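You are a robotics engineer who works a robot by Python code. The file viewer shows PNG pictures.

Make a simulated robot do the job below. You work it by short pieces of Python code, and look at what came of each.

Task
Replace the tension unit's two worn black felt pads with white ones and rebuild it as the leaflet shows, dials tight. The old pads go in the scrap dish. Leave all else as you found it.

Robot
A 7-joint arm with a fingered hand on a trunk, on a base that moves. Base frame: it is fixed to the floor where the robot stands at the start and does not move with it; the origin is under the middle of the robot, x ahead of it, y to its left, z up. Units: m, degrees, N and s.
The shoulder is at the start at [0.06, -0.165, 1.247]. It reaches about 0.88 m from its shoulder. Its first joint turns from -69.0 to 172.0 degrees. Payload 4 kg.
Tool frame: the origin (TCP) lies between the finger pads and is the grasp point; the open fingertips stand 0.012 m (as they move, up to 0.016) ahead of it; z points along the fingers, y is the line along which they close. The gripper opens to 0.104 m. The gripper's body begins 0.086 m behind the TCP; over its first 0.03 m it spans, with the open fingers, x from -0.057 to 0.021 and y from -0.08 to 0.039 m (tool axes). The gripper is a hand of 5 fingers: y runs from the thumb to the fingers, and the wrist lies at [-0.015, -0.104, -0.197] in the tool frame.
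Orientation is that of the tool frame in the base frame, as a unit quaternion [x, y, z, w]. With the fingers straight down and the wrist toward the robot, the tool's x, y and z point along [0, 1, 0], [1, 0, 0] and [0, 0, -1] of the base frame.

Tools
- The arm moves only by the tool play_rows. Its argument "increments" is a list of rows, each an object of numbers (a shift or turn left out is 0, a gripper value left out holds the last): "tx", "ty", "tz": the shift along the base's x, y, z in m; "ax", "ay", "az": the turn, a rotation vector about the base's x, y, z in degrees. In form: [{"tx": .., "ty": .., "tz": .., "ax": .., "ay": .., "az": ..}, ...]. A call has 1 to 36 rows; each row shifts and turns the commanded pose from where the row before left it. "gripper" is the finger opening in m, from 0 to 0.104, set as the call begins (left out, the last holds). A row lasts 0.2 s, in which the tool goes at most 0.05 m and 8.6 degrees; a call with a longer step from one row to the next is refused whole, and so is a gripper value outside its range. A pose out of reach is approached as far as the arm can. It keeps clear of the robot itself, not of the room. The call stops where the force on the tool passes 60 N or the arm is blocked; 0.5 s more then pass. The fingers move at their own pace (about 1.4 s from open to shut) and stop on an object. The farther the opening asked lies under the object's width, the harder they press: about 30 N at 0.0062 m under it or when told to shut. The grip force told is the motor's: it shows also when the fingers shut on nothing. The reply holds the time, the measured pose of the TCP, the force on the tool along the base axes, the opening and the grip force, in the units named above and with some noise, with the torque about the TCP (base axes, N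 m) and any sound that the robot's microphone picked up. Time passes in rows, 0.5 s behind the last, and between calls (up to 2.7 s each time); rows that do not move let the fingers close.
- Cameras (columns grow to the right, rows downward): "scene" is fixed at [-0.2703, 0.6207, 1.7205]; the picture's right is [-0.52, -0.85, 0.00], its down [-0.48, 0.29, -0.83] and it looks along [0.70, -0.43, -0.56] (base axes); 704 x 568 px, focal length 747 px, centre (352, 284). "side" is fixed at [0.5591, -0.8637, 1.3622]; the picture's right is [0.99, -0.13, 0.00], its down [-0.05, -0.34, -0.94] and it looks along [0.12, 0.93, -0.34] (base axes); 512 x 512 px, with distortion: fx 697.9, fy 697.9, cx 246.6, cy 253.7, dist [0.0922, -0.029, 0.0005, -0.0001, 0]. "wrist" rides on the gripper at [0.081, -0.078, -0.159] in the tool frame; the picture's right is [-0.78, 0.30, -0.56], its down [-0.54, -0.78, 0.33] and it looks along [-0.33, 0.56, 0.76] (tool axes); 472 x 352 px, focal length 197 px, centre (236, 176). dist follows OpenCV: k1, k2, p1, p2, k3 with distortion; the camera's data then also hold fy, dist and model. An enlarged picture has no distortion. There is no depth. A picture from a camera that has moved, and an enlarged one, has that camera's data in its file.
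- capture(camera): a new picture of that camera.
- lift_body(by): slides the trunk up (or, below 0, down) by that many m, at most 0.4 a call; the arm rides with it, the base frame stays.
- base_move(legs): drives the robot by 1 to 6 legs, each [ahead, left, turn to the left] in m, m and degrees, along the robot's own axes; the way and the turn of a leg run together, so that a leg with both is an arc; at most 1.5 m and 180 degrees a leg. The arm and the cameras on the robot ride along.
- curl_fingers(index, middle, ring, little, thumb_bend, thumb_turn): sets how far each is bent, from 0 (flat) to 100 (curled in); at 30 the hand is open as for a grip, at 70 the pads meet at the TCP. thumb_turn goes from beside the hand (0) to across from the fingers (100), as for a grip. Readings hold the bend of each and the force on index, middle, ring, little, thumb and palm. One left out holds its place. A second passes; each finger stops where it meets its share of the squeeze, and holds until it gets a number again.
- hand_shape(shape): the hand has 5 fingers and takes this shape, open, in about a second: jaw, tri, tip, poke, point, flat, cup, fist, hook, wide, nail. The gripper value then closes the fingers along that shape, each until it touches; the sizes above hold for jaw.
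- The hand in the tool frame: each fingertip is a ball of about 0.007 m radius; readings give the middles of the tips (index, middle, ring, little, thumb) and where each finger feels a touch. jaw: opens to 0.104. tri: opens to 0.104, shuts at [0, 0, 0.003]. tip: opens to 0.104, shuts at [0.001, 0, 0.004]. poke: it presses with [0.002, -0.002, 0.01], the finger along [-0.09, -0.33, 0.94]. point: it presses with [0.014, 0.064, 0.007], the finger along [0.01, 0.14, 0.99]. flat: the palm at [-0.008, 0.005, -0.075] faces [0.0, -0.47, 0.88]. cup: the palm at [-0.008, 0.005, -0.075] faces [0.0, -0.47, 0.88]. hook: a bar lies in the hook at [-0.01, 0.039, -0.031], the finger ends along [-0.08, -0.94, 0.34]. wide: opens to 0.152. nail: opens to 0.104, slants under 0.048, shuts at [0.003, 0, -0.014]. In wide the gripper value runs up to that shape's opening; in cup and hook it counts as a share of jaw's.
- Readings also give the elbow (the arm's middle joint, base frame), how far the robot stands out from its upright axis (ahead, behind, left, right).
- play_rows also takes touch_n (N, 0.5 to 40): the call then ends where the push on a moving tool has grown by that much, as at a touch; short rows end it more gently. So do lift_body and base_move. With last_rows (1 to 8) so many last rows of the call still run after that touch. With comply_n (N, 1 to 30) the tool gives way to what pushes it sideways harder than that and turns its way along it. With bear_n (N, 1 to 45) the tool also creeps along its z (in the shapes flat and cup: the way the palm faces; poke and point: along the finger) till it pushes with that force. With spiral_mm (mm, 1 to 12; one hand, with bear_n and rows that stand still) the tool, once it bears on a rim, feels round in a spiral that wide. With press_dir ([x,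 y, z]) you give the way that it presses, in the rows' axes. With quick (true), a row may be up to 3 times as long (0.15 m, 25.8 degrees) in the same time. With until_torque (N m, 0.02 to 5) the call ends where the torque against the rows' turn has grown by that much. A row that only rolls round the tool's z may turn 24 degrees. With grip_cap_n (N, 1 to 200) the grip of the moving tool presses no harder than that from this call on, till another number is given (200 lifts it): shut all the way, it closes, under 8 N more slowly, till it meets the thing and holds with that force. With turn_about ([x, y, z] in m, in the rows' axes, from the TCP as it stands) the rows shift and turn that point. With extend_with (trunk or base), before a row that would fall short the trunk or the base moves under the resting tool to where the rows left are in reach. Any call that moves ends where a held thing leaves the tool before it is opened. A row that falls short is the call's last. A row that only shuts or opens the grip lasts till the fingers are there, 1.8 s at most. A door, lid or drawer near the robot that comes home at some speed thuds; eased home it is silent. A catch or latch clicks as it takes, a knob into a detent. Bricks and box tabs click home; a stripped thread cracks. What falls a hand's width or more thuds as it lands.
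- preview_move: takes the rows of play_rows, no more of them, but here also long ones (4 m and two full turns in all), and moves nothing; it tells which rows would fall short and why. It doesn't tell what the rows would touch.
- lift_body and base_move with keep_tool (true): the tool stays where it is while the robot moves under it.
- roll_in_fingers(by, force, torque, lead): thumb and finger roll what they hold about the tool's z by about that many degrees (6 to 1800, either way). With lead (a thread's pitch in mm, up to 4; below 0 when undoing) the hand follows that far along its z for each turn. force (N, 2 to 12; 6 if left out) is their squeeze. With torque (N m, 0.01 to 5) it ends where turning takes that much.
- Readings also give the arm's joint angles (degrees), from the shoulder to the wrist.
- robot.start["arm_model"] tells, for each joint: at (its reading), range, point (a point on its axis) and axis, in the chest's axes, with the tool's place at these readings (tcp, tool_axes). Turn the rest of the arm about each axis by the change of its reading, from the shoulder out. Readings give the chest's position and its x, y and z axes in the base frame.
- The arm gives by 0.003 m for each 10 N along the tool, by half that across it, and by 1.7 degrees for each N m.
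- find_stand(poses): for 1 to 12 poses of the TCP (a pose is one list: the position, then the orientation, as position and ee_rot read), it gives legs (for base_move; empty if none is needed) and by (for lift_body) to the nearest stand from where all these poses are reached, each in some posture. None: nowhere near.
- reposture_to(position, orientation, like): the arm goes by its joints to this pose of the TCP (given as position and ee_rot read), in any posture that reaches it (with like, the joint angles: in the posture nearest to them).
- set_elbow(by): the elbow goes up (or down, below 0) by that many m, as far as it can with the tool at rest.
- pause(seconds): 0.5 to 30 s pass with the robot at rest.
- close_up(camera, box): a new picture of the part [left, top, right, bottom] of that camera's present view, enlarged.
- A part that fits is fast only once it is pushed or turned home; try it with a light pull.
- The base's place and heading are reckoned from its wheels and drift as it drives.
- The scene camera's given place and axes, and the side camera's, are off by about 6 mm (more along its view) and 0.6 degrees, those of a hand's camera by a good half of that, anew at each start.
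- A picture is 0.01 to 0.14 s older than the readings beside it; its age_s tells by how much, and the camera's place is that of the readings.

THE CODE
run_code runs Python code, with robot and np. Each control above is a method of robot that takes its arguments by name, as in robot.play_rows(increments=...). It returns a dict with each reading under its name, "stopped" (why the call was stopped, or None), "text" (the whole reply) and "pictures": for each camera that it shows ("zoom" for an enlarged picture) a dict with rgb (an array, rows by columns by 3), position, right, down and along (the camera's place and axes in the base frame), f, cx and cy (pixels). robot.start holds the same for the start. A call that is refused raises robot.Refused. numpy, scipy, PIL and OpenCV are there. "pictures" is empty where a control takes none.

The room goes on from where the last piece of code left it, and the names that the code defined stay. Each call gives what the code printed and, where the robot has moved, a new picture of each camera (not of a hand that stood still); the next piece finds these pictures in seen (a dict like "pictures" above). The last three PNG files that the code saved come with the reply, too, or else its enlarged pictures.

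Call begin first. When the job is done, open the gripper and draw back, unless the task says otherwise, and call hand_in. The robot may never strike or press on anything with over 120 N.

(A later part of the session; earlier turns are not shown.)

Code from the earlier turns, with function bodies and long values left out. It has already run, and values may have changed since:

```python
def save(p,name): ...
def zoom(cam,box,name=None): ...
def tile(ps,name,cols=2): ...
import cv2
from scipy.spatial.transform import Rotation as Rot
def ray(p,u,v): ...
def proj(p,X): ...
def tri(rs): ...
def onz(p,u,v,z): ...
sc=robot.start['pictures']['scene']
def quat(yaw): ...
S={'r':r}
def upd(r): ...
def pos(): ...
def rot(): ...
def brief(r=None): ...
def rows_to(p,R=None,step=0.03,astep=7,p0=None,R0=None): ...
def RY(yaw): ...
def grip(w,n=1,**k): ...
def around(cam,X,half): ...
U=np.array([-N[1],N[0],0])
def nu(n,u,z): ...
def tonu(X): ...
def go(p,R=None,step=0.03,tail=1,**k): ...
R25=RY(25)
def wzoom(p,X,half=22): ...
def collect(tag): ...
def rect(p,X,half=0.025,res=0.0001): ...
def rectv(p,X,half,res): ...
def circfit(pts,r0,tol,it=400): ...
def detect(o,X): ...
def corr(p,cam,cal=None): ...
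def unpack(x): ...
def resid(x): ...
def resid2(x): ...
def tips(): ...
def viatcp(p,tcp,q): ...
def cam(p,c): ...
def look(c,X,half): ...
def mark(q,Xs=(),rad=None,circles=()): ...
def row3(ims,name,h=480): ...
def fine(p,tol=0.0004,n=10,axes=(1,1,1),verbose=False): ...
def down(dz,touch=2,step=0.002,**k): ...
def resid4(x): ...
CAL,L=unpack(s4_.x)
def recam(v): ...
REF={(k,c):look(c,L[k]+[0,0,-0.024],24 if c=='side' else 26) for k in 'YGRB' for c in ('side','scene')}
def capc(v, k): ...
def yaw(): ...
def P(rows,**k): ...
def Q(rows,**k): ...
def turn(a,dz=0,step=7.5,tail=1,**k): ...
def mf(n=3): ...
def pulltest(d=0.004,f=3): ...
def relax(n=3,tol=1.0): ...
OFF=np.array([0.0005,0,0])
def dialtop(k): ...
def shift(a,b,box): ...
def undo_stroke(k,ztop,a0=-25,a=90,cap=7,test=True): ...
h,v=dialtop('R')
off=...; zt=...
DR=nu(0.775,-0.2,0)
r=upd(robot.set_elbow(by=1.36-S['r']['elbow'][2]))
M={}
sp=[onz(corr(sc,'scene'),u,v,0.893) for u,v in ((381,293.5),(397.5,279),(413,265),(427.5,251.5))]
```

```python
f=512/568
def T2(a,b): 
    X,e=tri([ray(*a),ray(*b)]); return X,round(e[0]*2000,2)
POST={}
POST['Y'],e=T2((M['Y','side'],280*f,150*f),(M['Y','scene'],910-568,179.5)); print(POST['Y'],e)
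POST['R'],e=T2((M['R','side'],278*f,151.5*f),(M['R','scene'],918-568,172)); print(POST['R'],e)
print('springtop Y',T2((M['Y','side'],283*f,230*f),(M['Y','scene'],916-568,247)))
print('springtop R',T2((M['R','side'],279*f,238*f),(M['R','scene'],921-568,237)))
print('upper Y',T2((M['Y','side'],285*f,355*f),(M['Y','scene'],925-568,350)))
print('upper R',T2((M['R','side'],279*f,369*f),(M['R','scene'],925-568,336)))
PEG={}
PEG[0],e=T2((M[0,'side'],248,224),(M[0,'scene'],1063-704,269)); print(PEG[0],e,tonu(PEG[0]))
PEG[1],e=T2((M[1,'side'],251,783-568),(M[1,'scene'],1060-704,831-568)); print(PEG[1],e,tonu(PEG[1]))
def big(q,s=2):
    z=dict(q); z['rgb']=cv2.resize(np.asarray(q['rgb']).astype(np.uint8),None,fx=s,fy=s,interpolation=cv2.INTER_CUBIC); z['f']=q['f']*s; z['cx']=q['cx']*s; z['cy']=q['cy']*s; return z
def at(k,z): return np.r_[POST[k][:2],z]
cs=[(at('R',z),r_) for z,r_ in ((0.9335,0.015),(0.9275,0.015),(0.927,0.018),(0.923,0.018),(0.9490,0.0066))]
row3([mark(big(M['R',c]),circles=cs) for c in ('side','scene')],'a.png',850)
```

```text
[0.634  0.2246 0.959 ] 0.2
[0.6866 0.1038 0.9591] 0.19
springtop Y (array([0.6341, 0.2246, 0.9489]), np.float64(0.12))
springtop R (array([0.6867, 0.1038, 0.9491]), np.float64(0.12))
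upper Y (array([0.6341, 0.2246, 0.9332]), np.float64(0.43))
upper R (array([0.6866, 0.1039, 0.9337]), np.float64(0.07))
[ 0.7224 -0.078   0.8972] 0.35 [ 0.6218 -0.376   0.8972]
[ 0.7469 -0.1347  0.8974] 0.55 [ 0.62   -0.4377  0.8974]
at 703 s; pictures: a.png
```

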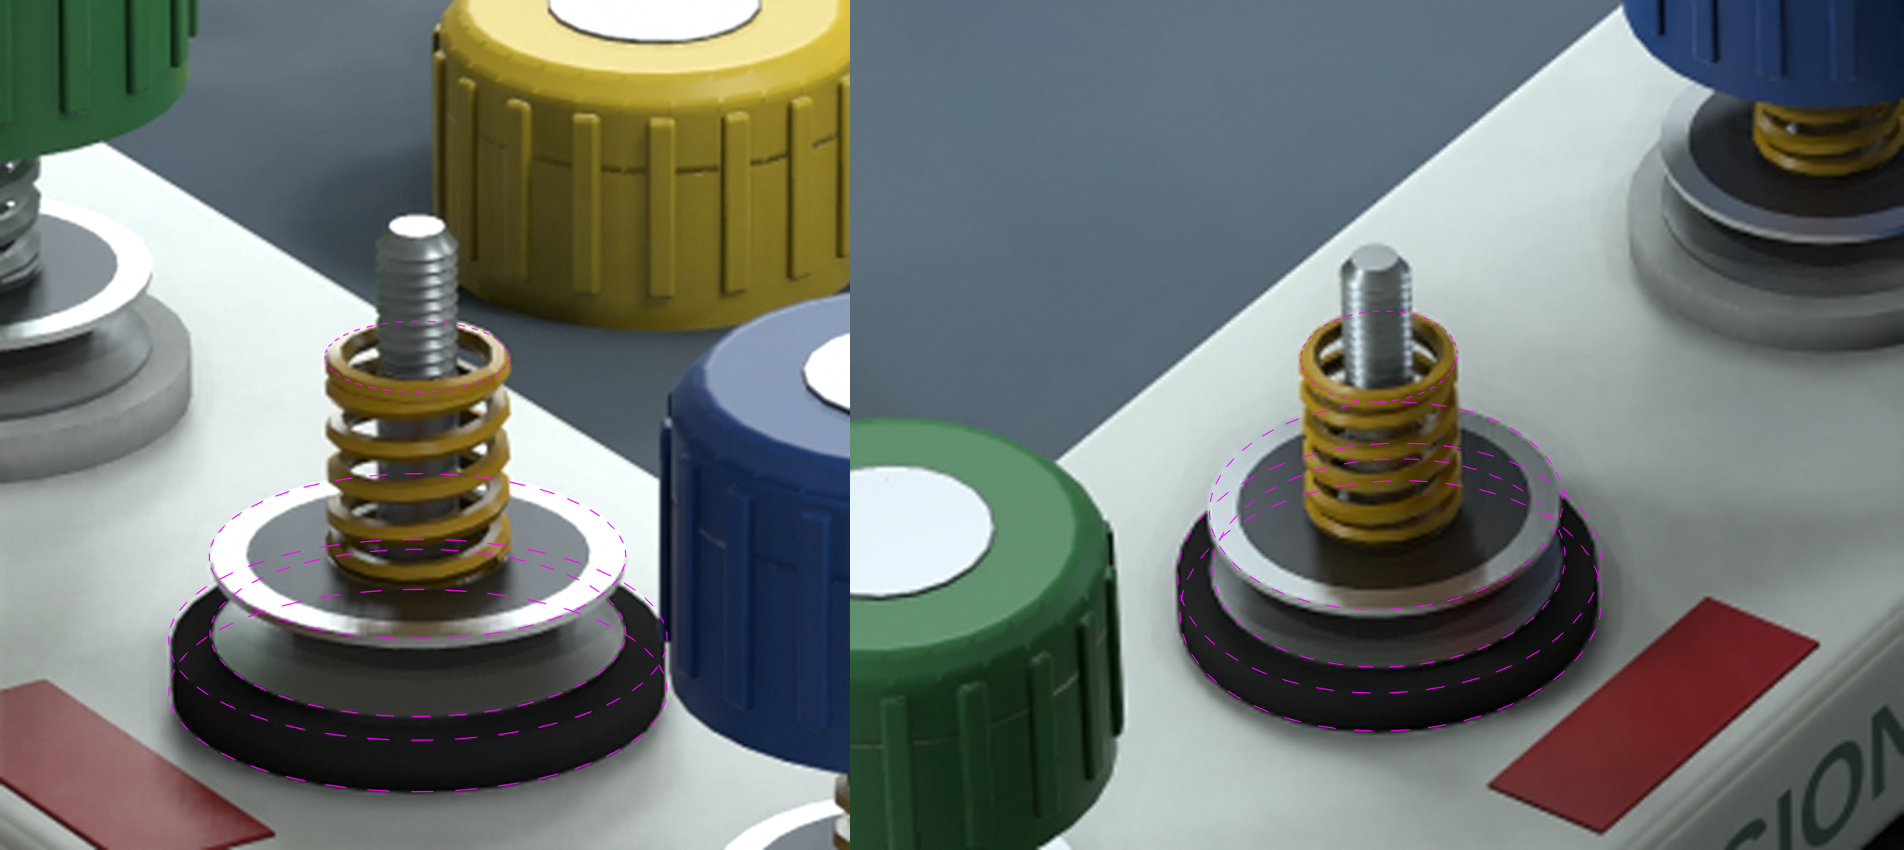

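```python
def views(X=None,half=30,name='a.png',circles=(),h=480,cams=('scene','side','wrist'),tp=False):
    X=pos()+[0,0,-0.006] if X is None else X
    V={c:look(c,X,half) for c in cams}
    row3([mark(V[c],tips() if tp else (),circles=circles) for c in cams],name,h); return V
def level(R,tol=0.35,n=3):
    for i in range(n):
        a=(R*rot().inv()).as_rotvec(degrees=True)
        if np.linalg.norm(a)<tol: break
        a*=0.7; P([{'ax':a[0],'ay':a[1],'az':a[2]},{}])
def approach(C,R,up=0.03,tol=0.0005):
    go(C+[0,0,up],R); level(R); fine(C+[0,0,up],tol=0.001,n=4)
    r=down(up-0.002,3,0.003)
    if r['stopped']: return False
    e=fine(C,tol=tol,n=10); print('at',(-e*1000).round(2)); return True
grip(0.032)
go(at('R',1.02),R25); r=upd(robot.set_elbow(by=1.34-S['r']['elbow'][2])); print(r['elbow'],r['joint angles'])
approach(at('R',0.947),R25)
r=P([{}],gripper=0.0,grip_cap_n=5); print(mf()); brief(); print(S['r']['touch'] if 'touch' in S['r'] else None)
V=views()
```

```text
[0.5483, -0.2652, 1.2706] [90.8, 61.3, -100.9, 122.9, 49.6, -65.7, 70.7]
at [-0.1  -0.28 -0.2 ]
[0.12 0.29 1.19]
p [0.6869 0.1036 0.9474] F [-0.1, 0.2, 1.4] T [0.02, 0.01, 0.0] w 0.0051 g 4.7 ff [5.3, 0.0, 0.0, 0.1, 5.3, 0.0] tips [0.0005, 0.0113, 0.005] [0.0001, -0.0114, 0.0023]
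[[-0.0002, 0.0059, 0.0051], None, None, None, [-0.0001, -0.0072, 0.0032]]
at 716 s; pictures: scene, wrist, side, a.png
```

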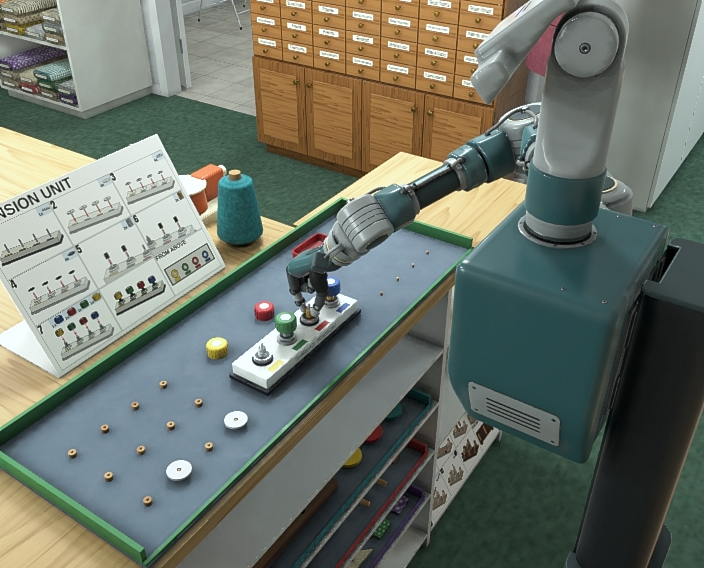

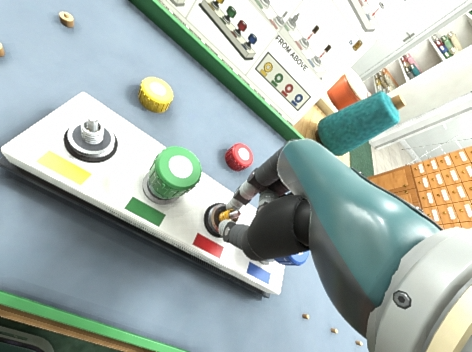

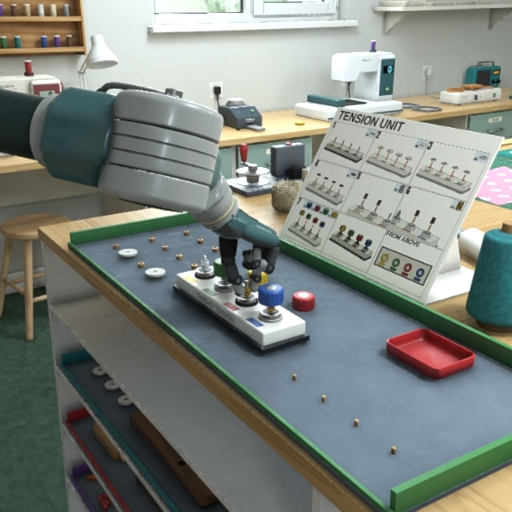

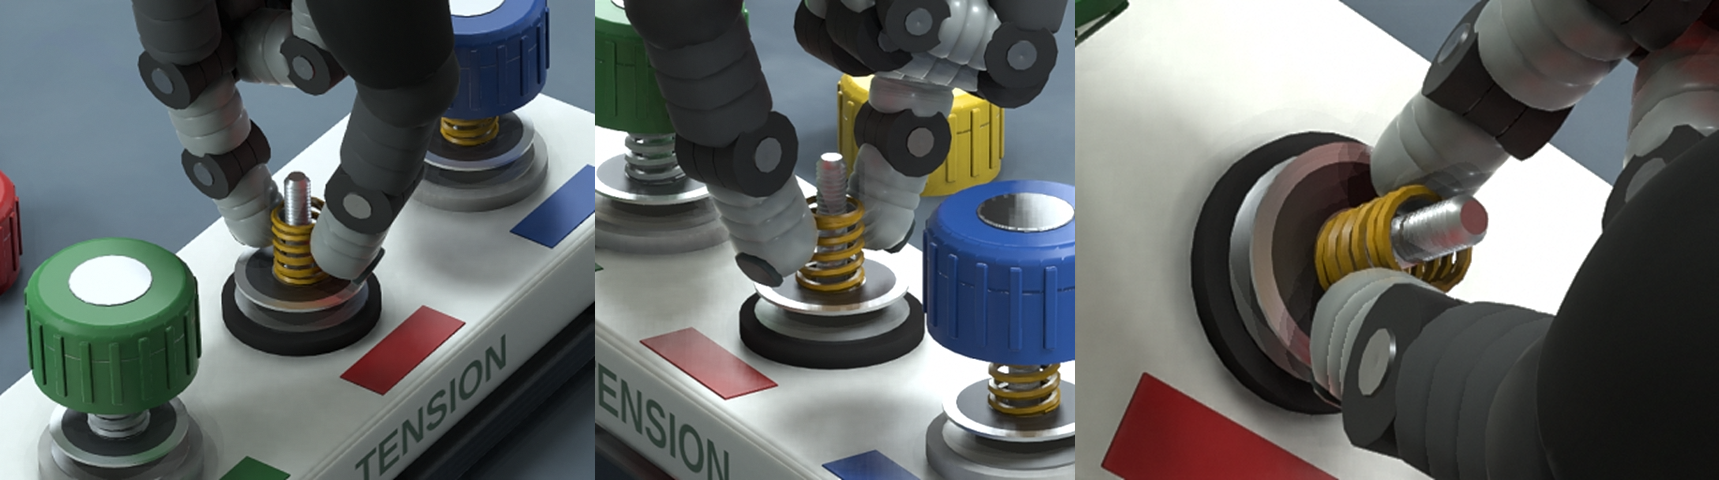

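```python
def lift(h,k=None,touch=3,seg=0.008):
    # straight up in short stretches, keeping x and y
    p0=pos(); z=p0[2]
    while pos()[2]<p0[2]+h-0.002:
        e=np.clip((p0-pos())[:2]*0.5,-0.0005,0.0005)
        n=4; r=P([{'tz':seg/n,'tx':e[0]/n,'ty':e[1]/n}]*n,touch_n=touch)
        if r['stopped']: return False
    return True
print(lift(0.04)); upd(robot.pause(seconds=0.6)); brief(); print(S['r'].get('touch'))
V=views(half=22,h=560)
```

```text
True
p [0.6864 0.1046 0.9859] F [-1.0, -0.3, 0.7] T [0.01, -0.06, 0.0] w 0.0051 g 4.4 ff [4.9, 0.0, 0.0, 0.1, 5.0, 0.0] tips [0.0005, 0.0113, 0.005] [0.0013, -0.0118, 0.0031]
[[0.0008, 0.0061, 0.0051], None, None, None, [0.0014, -0.0068, 0.0035]]
at 723 s; pictures: scene, wrist, side
```

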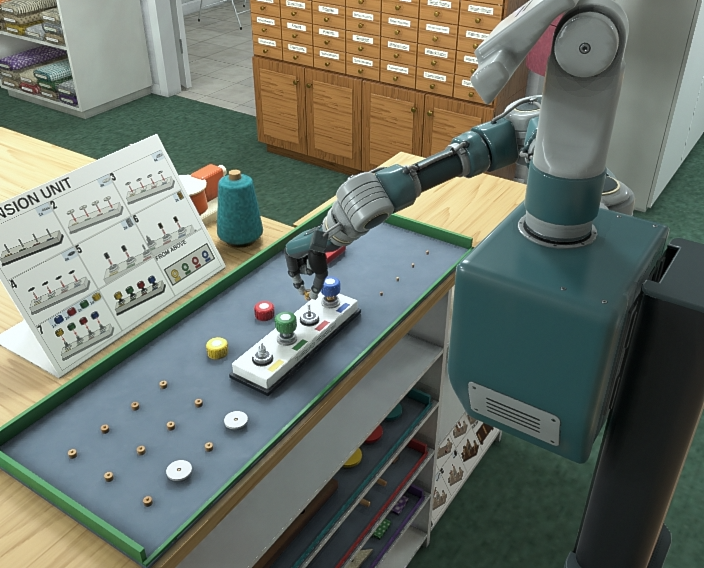

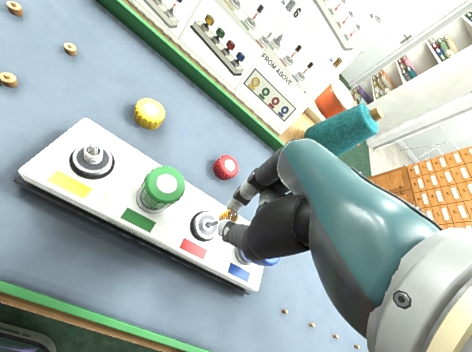

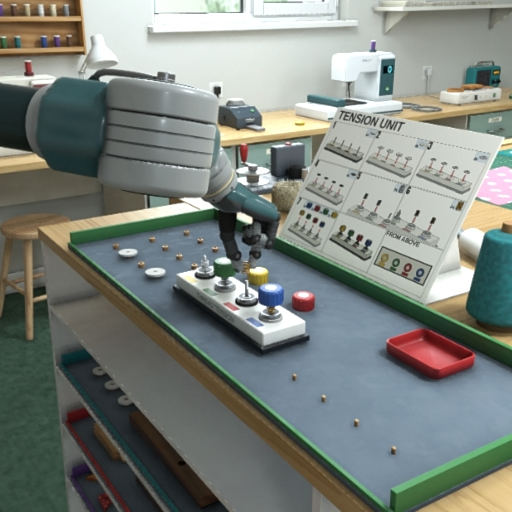

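```python
V=views(half=22,h=500)
```

```text
at 723 s; pictures: a.png
```

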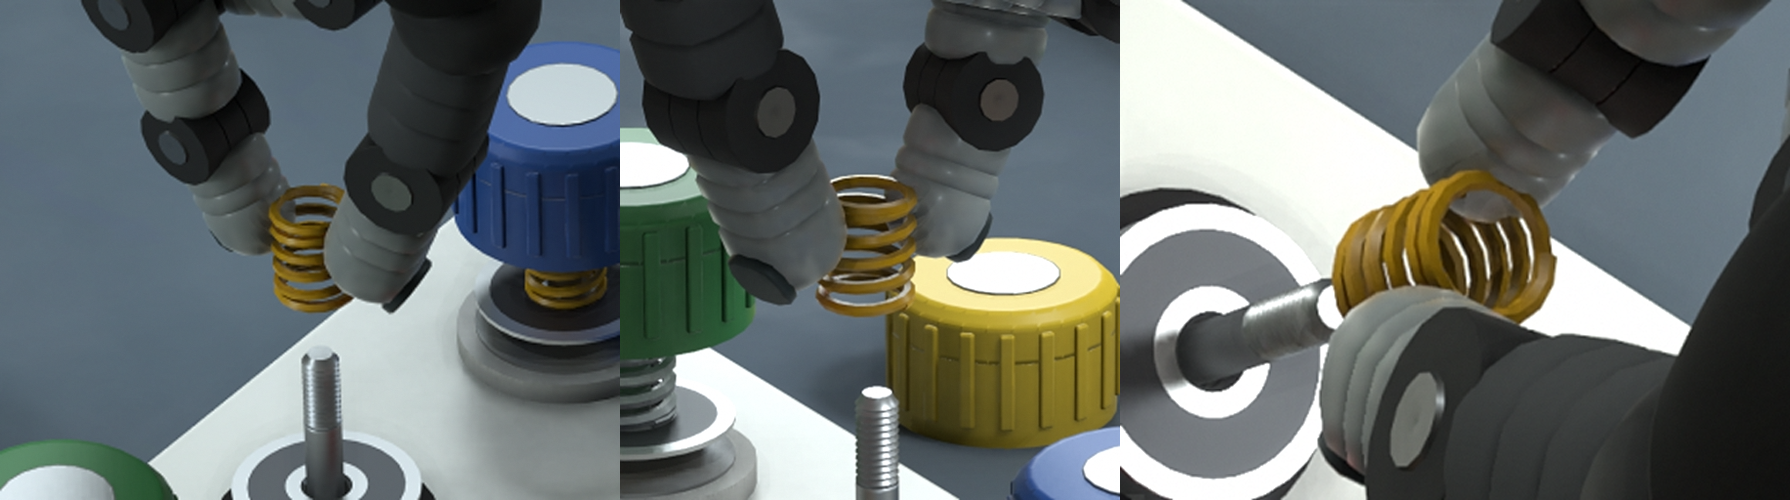

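```python
def px(V,c,u,v,h,cams=('scene','side','wrist')):
    x=0
    for cc in cams:
        s=h/V[cc]['rgb'].shape[0]; w=int(round(V[cc]['rgb'].shape[1]*s))
        if cc==c: return (V[c],(u-x)/s,v/s)
        x+=w
Xb,e=T2(px(V,'side',865,296,500),px(V,'scene',315,285,500)); Xt,e2=T2(px(V,'side',866,194,500),px(V,'scene',311,210,500))
print((Xb-pos())*1000,e,(Xt-pos())*1000,e2)
off=Xb-pos()
go(pos()+[0,0,0.02]); go(np.r_[PEG[0][:2],1.005],R25); tgt=PEG[0]+[0,0,0.004]-off
go(tgt+[0,0,0.01],R25,step=0.015); level(R25); fine(tgt,verbose=True)
V=views(half=22,h=500,circles=[(pos()+off,0.0066),(PEG[0],0.0012)]); print(S['r']['elbow'])
```

```text
[ -1.1489   0.079  -12.9724] 0.47 [-1.0927  0.2336  1.3102] 0.04
fine 9 [-0.61 -0.08  0.44]
[0.4467, -0.365, 1.2325]
at 732 s; pictures: scene, wrist, side, a.png
```

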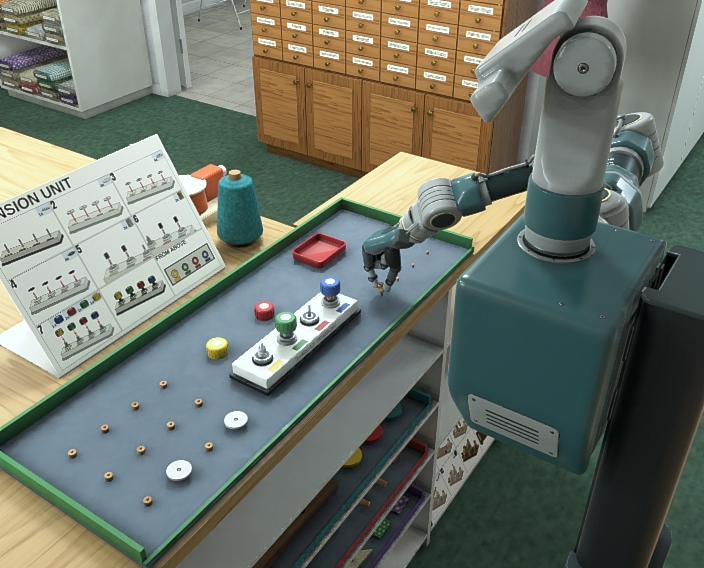

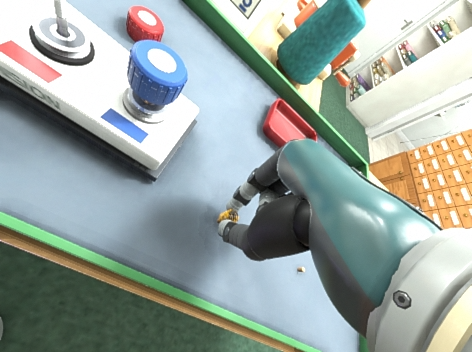

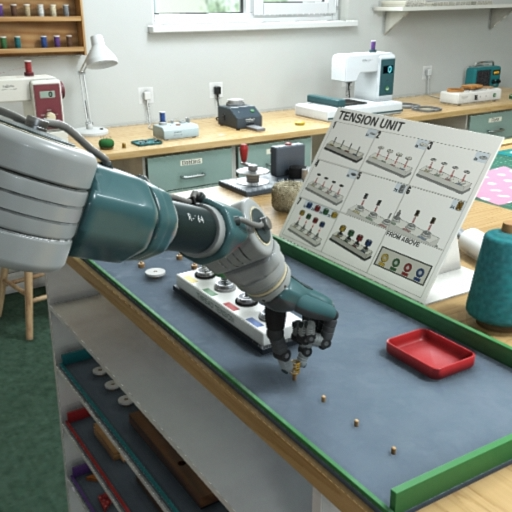

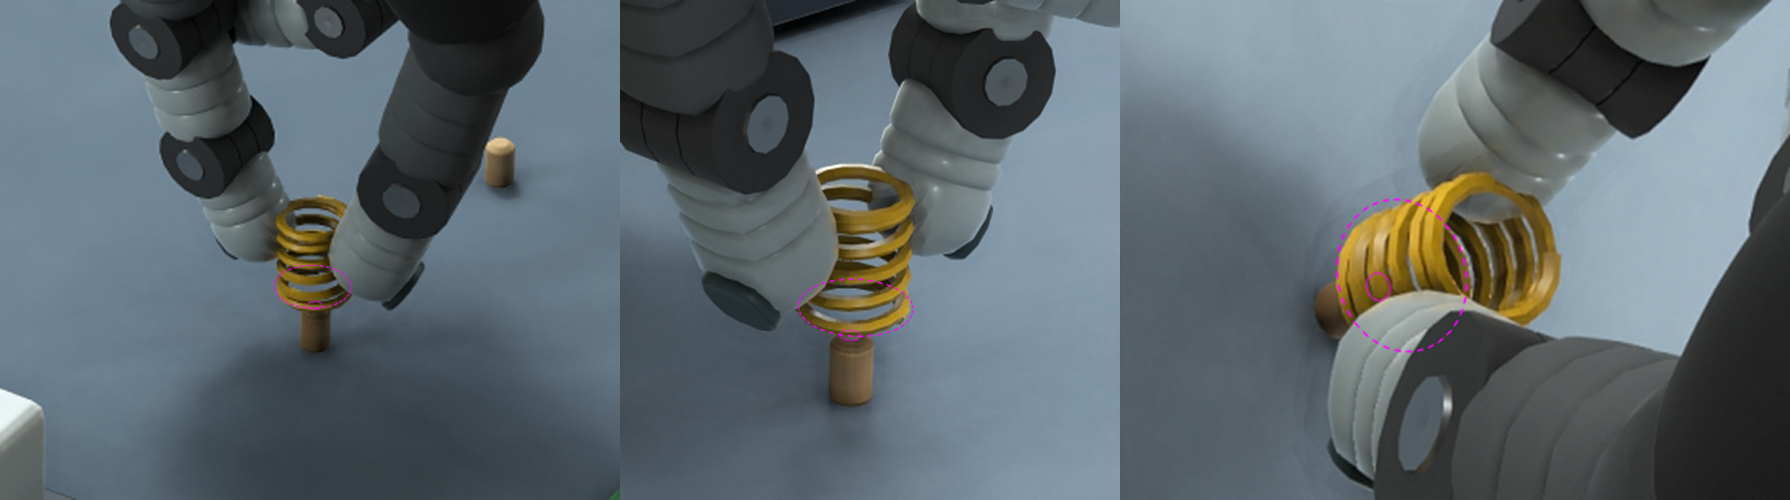

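```python
r=down(0.016,1.5,0.001); brief(); print((pos()+off))
grip(0.03); SPR={'R':pos()}; go(pos()+[0,0,0.03],step=0.01); 
V=views(PEG[0],half=22,h=400,name='b.png')
go(np.r_[pos()[:2],1.01]); go(at('Y',1.01),R25); r=upd(robot.set_elbow(by=1.34-S['r']['elbow'][2])); print(r['elbow'])
approach(at('Y',0.947),R25)
r=P([{}],gripper=0.0,grip_cap_n=5); print(mf()); brief(); print(S['r'].get('touch'))
print(lift(0.04)); upd(robot.pause(seconds=0.6)); brief()
V=views(half=22,h=500,circles=[(pos()+off,0.0066)])
```

```text
STOPPED: stopped in row 15: the force on the tool changed by as much as was asked; the commanded pose now lies on the row's line, as far along as the tool got
p [ 0.7231 -0.078   0.9022] F [-0.7, -0.4, 1.2] T [-0.03, 0.02, 0.02] w 0.0052 g 4.5 ff [5.1, 0.0, 0.0, 0.0, 5.1, 0.0] tips [0.0007, 0.0105, 0.005] [0.0005, -0.0136, 0.0033]
[ 0.722  -0.0779  0.8892]
[0.5933, -0.1164, 1.3393]
at [-0.26 -0.2   0.2 ]
[1.47 0.78 0.33]
p [0.6346 0.2238 0.9478] F [2.2, -0.3, 0.5] T [-0.03, -0.05, -0.02] w 0.0043 g 5.7 ff [6.3, 0.0, 0.0, 0.1, 4.8, 0.0] tips [0.0012, 0.0096, 0.0053] [0.0001, -0.0132, 0.0027]
[[0.0023, 0.0048, 0.0048], None, None, None, [-0.0001, -0.0079, 0.0025]]
True
p [0.6332 0.2235 0.9877] F [-0.3, 0.5, -1.1] T [0.02, 0.01, 0.02] w 0.0037 g 5.4 ff [5.4, 0.0, 0.1, 0.0, 5.4, 0.0] tips [0.002, 0.0103, 0.0051] [0.0004, -0.0146, 0.0029]
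at 762 s; pictures: scene, wrist, side, b.png, a.png
```

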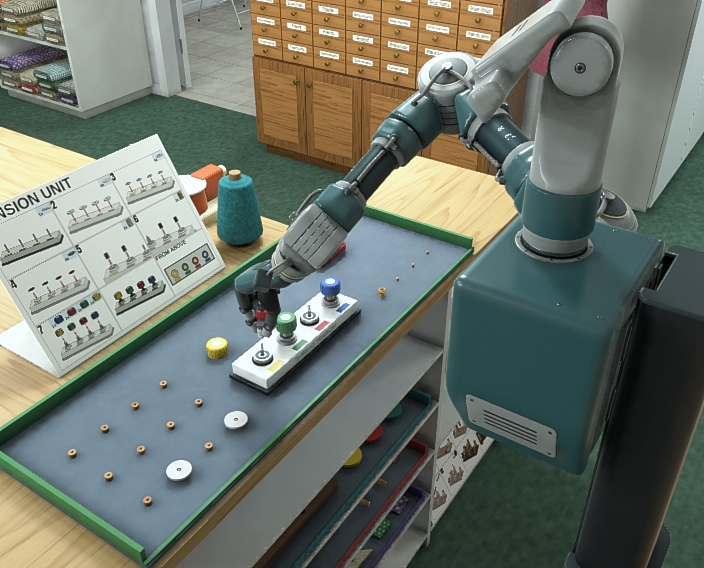

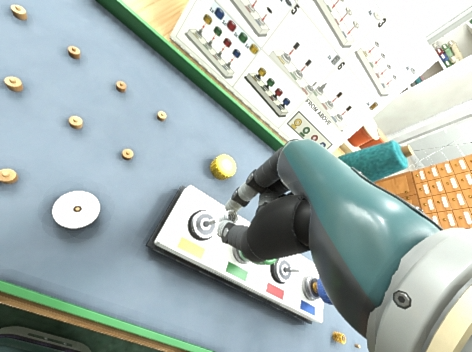

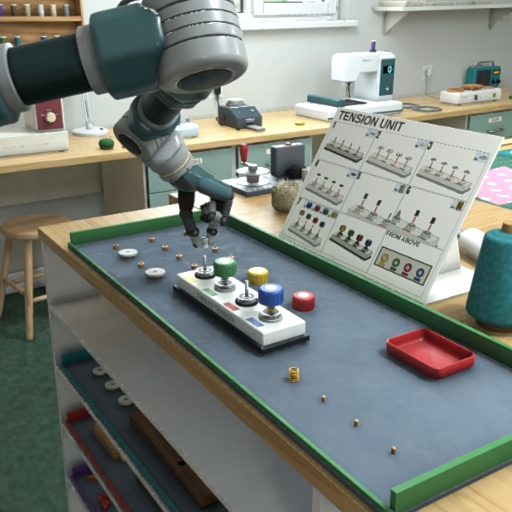

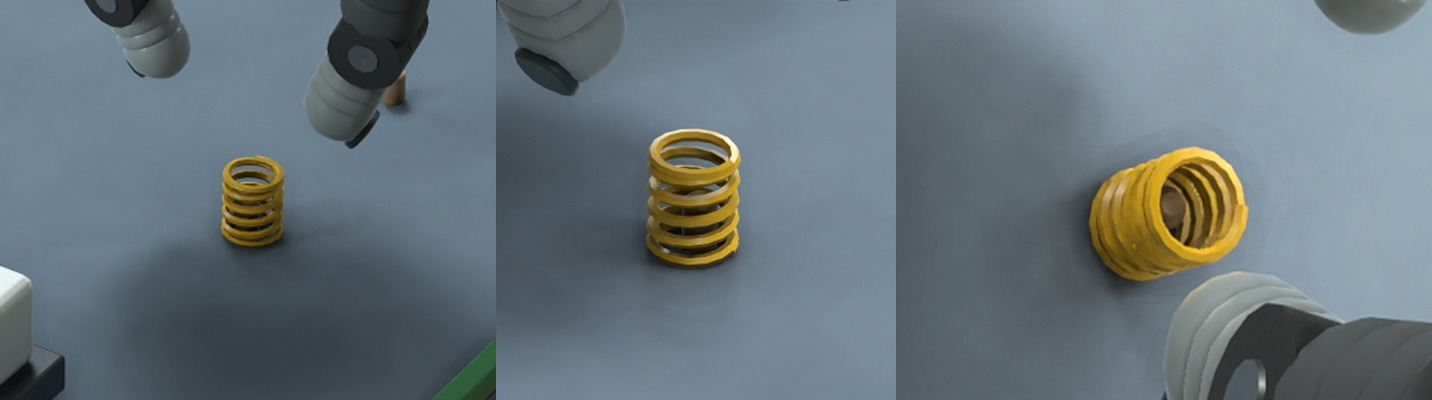

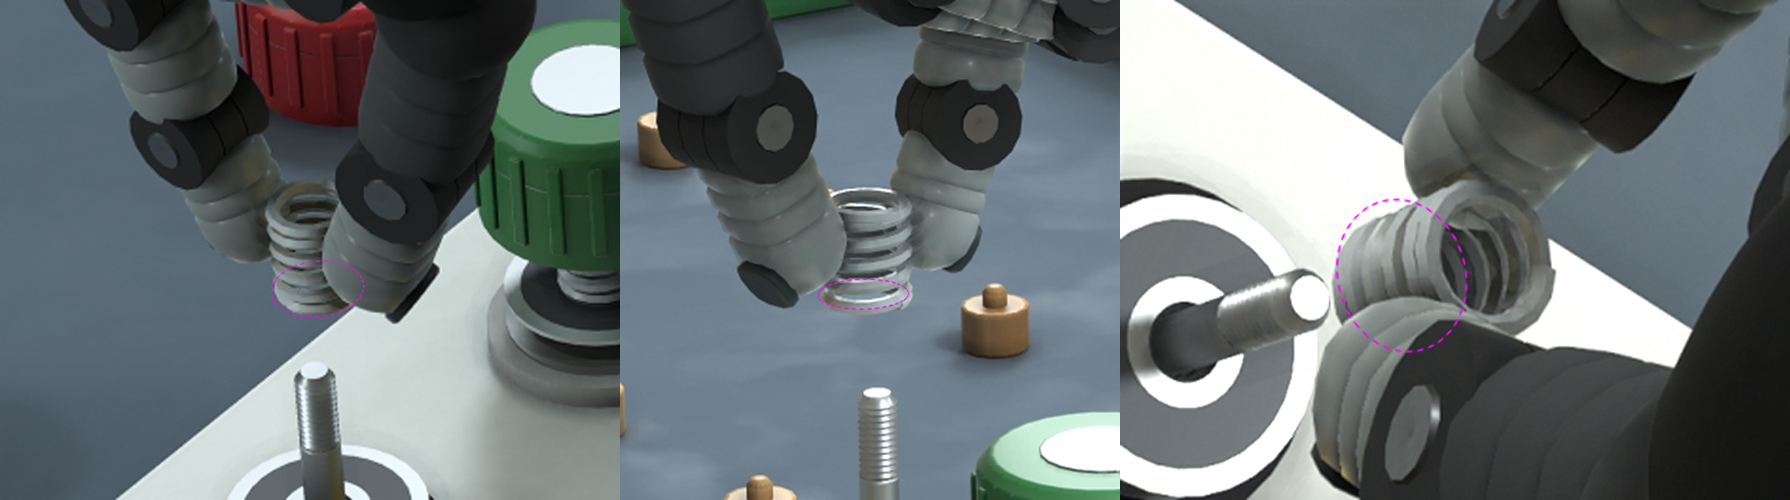

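```python
go(pos()+[0,0,0.022]); go(np.r_[PEG[1][:2],1.01],R25); tgt=PEG[1]+[0,0,0.004]-off
go(tgt+[0,0,0.01],R25,step=0.015); level(R25); fine(tgt,verbose=True)
V=views(half=22,h=400,circles=[(pos()+off,0.0066),(PEG[1],0.0012)],name='b.png')
r=down(0.016,1.5,0.001); brief(); print((pos()+off))
if (pos()+off)[2]<0.8915:
    grip(0.03); SPR['Y']=pos(); go(pos()+[0,0,0.03],step=0.01)
    V=views(PEG[1],half=22,h=400,name='c.png')
    go(np.r_[pos()[:2],1.01])
scc=corr(sc,'scene')
RP=[(163,384),(135,405),(104,428),(72,453),(198,402),(170,425),(140,449),(108,475),(209,446),(147,500)]
REST0=[onz(scc,u,v,0.897) for u,v in RP]
for x in REST0: print(tonu(x))
```

```text
fine 9 [0.27 0.76 0.45]
STOPPED: stopped in row 15: the force on the tool changed by as much as was asked; the commanded pose now lies on the row's line, as far along as the tool got
p [ 0.7477 -0.1348  0.9025] F [0.2, -0.9, 0.9] T [-0.04, -0.02, 0.0] w 0.0037 g 5.3 ff [5.8, 0.1, 0.1, 0.1, 5.0, 0.1] tips [0.0023, 0.0086, 0.0054] [0.001, -0.0131, 0.0032]
[ 0.7466 -0.1347  0.8895]
[0.7927 0.0497 0.897 ]
[0.7948 0.1108 0.897 ]
[0.7974 0.1733 0.897 ]
[0.7978 0.2351 0.897 ]
[0.7134 0.0519 0.897 ]
[0.7149 0.1144 0.897 ]
[0.7174 0.1756 0.897 ]
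[0.7192 0.2367 0.897 ]
[0.6335 0.1161 0.897 ]
[0.6382 0.2397 0.897 ]
at 782 s; pictures: scene, wrist, side, b.png, c.png
```

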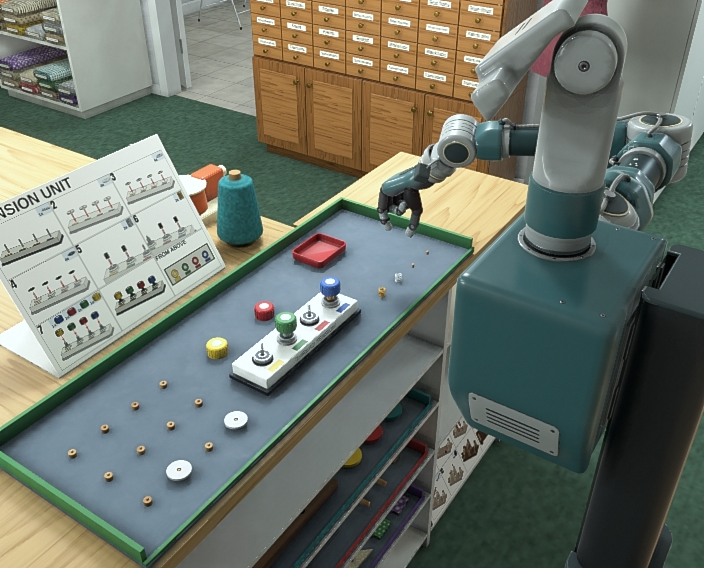

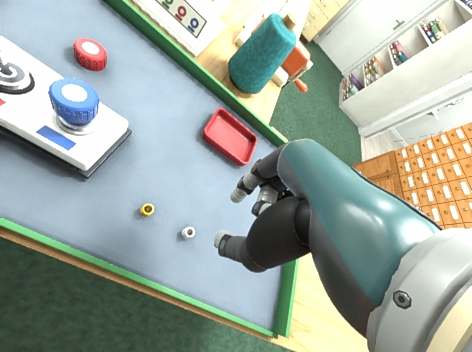

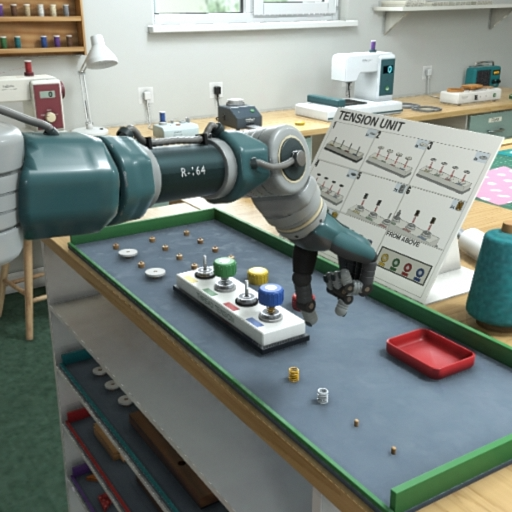

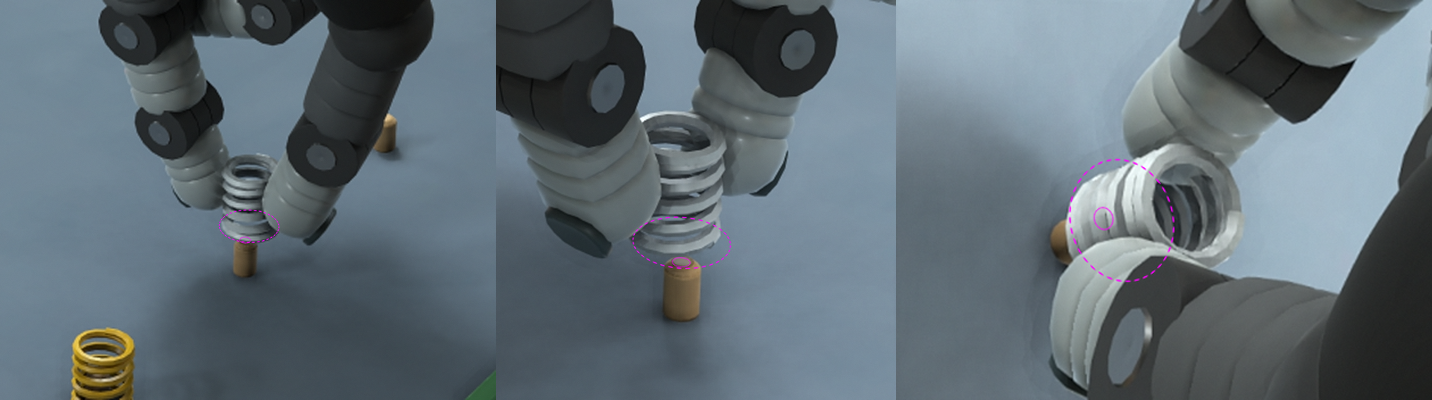

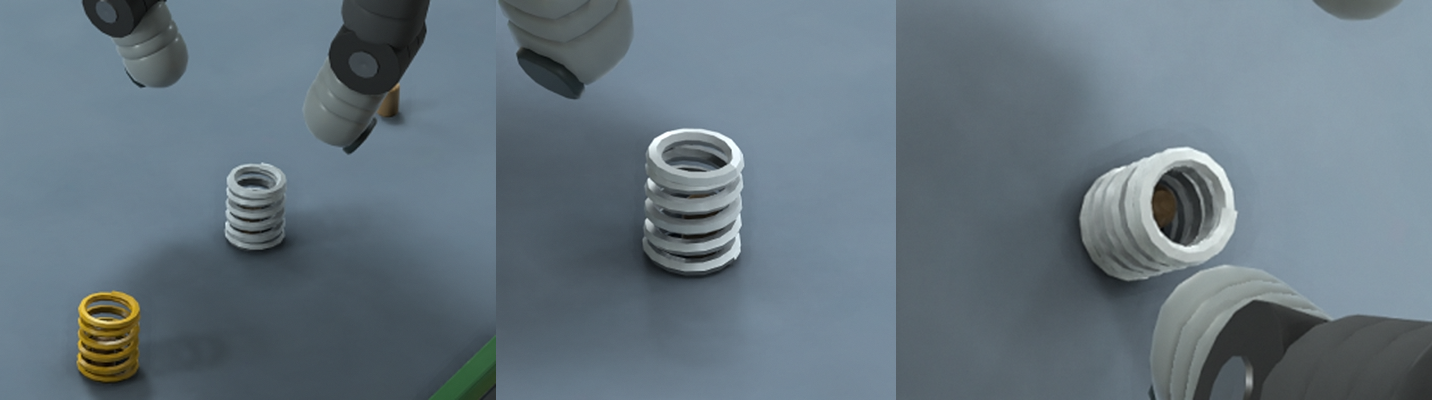

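```python
go(nu(0.72,-0.2,1.02),R25); r=upd(robot.set_elbow(by=1.34-S['r']['elbow'][2])); print(r['elbow'])
RI=[4,5,6,8]
for i in RI:
    for c in ('side','scene'): M['r',i,c]=look(c,REST0[i],10)
ims=[]
for c in ('side','scene'):
    for i in RI:
        im=np.asarray(M['r',i,c]['rgb']); H,W=im.shape[:2]; ims.append(im[H//2-200:H//2+200,W//2-200:W//2+200])
tile(ims,'a.png',4)
row3([look('side',at('Y',0.93),16),look('side',at('R',0.93),16),look('wrist',at('Y',0.93),25)],'b.png',560)
```

```text
[0.5623, -0.2203, 1.3418]
at 786 s; pictures: scene, wrist, side, a.png, b.png
```

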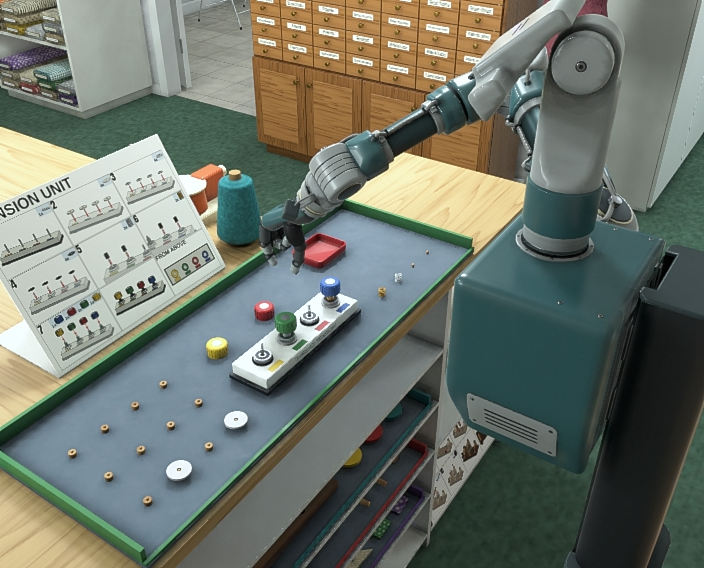

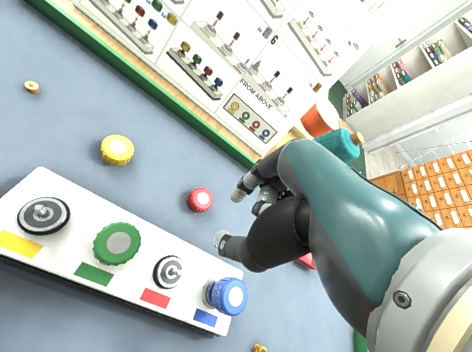

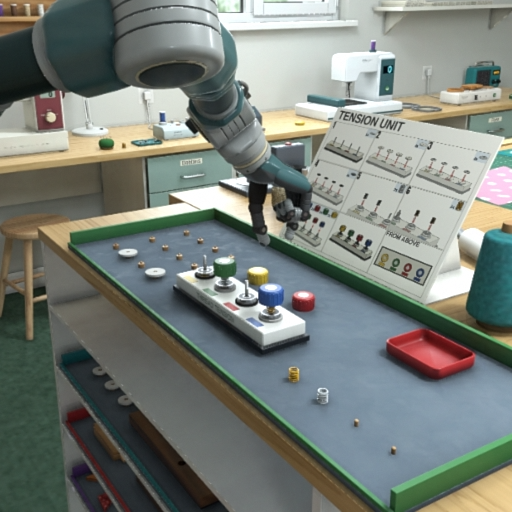

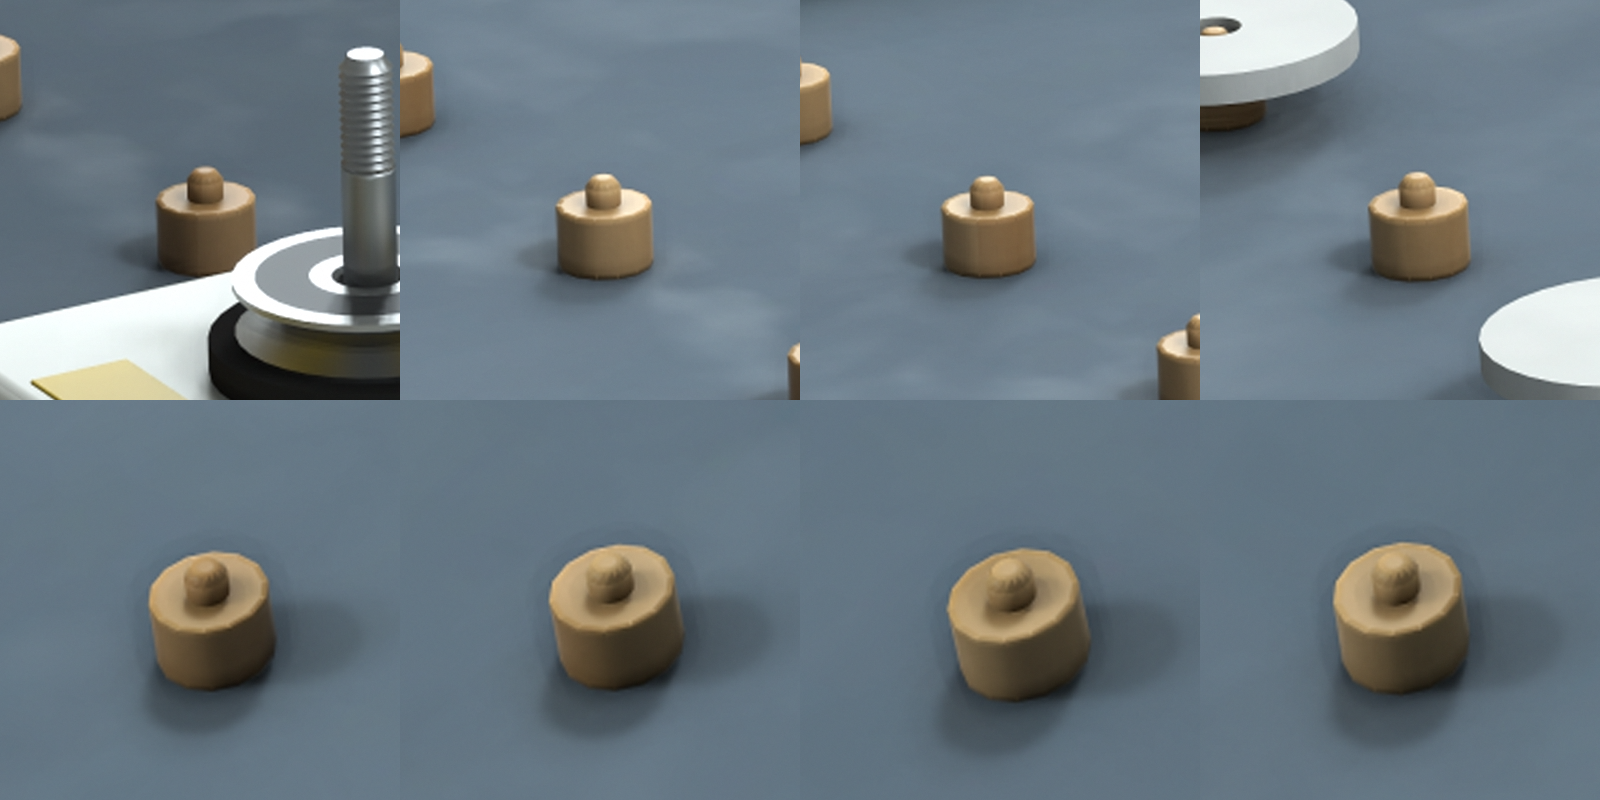

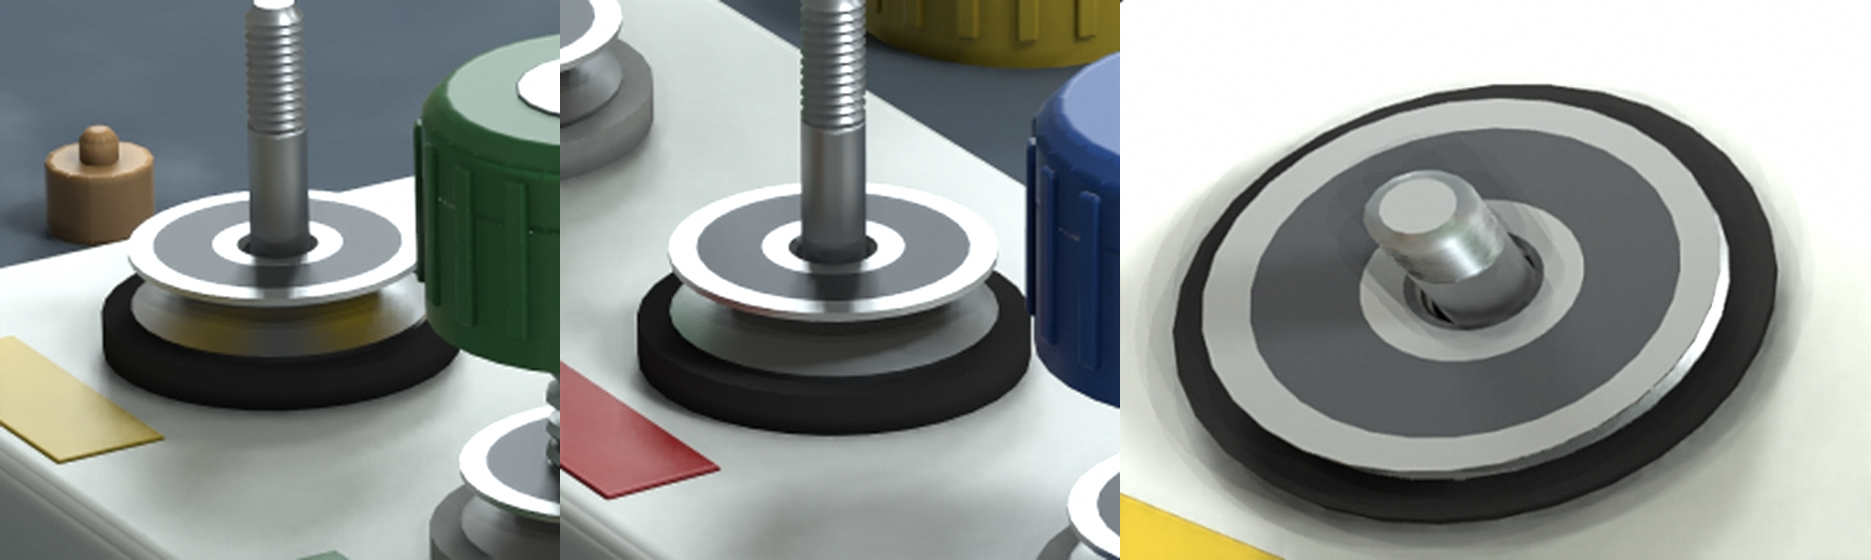

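```python
REST={}
for j,(i,a,b) in enumerate([(4,(205,170),(204,165)),(5,(603,177),(608,160)),(6,(986,180),(1009,167)),(8,(1417,175),(1393,160))]):
    REST[i],e=T2((M['r',i,'side'],a[0]-400*j+56,a[1]+56),(M['r',i,'scene'],b[0]-400*j+152,b[1]+84)); print(i,REST[i],e,tonu(REST[i]))
RT=Rot.from_rotvec(-np.radians(1.5)*U)*R25
print(RT.apply([0,0.021,0.0042]),RT.apply([0,-0.022,0.0028]))
grip(0.044)
go(at('Y',1.0),RT)
approach(at('Y',0.9375),RT,up=0.035)
V=views(at('Y',0.935),half=22,h=400,name='b.png',tp=True)
r=P([{}],gripper=0.0,grip_cap_n=5); print(mf()); brief(); print(S['r'].get('touch'))
V=views(at('Y',0.935),half=22,h=500)
```

```text
4 [0.6248 0.3473 0.9006] 0.74 [0.713  0.0508 0.9006]
5 [0.6001 0.404  0.9006] 0.72 [0.7146 0.1125 0.9006]
6 [0.5754 0.4607 0.9005] 0.9 [0.7162 0.1744 0.9005]
8 [0.5271 0.3723 0.9001] 0.08 [0.6351 0.1147 0.9001]
[ 0.0191  0.0089 -0.0036] [-0.0199 -0.0093 -0.0034]
at [-0.46 -0.2  -0.2 ]
[1.85 1.4  0.97]
p [0.6339 0.2247 0.9377] F [2.5, 2.1, 1.4] T [0.0, -0.02, -0.07] w 0.0213 g 5.2 ff [5.9, 0.0, 0.0, 0.0, 3.8, 0.0] tips [0.0002, 0.018, 0.0052] [0.0004, -0.02, 0.0023]
[[0.001, 0.0139, 0.0057], None, None, None, [-0.0013, -0.0141, 0.0047]]
at 802 s; pictures: scene, wrist, side, b.png, a.png
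```

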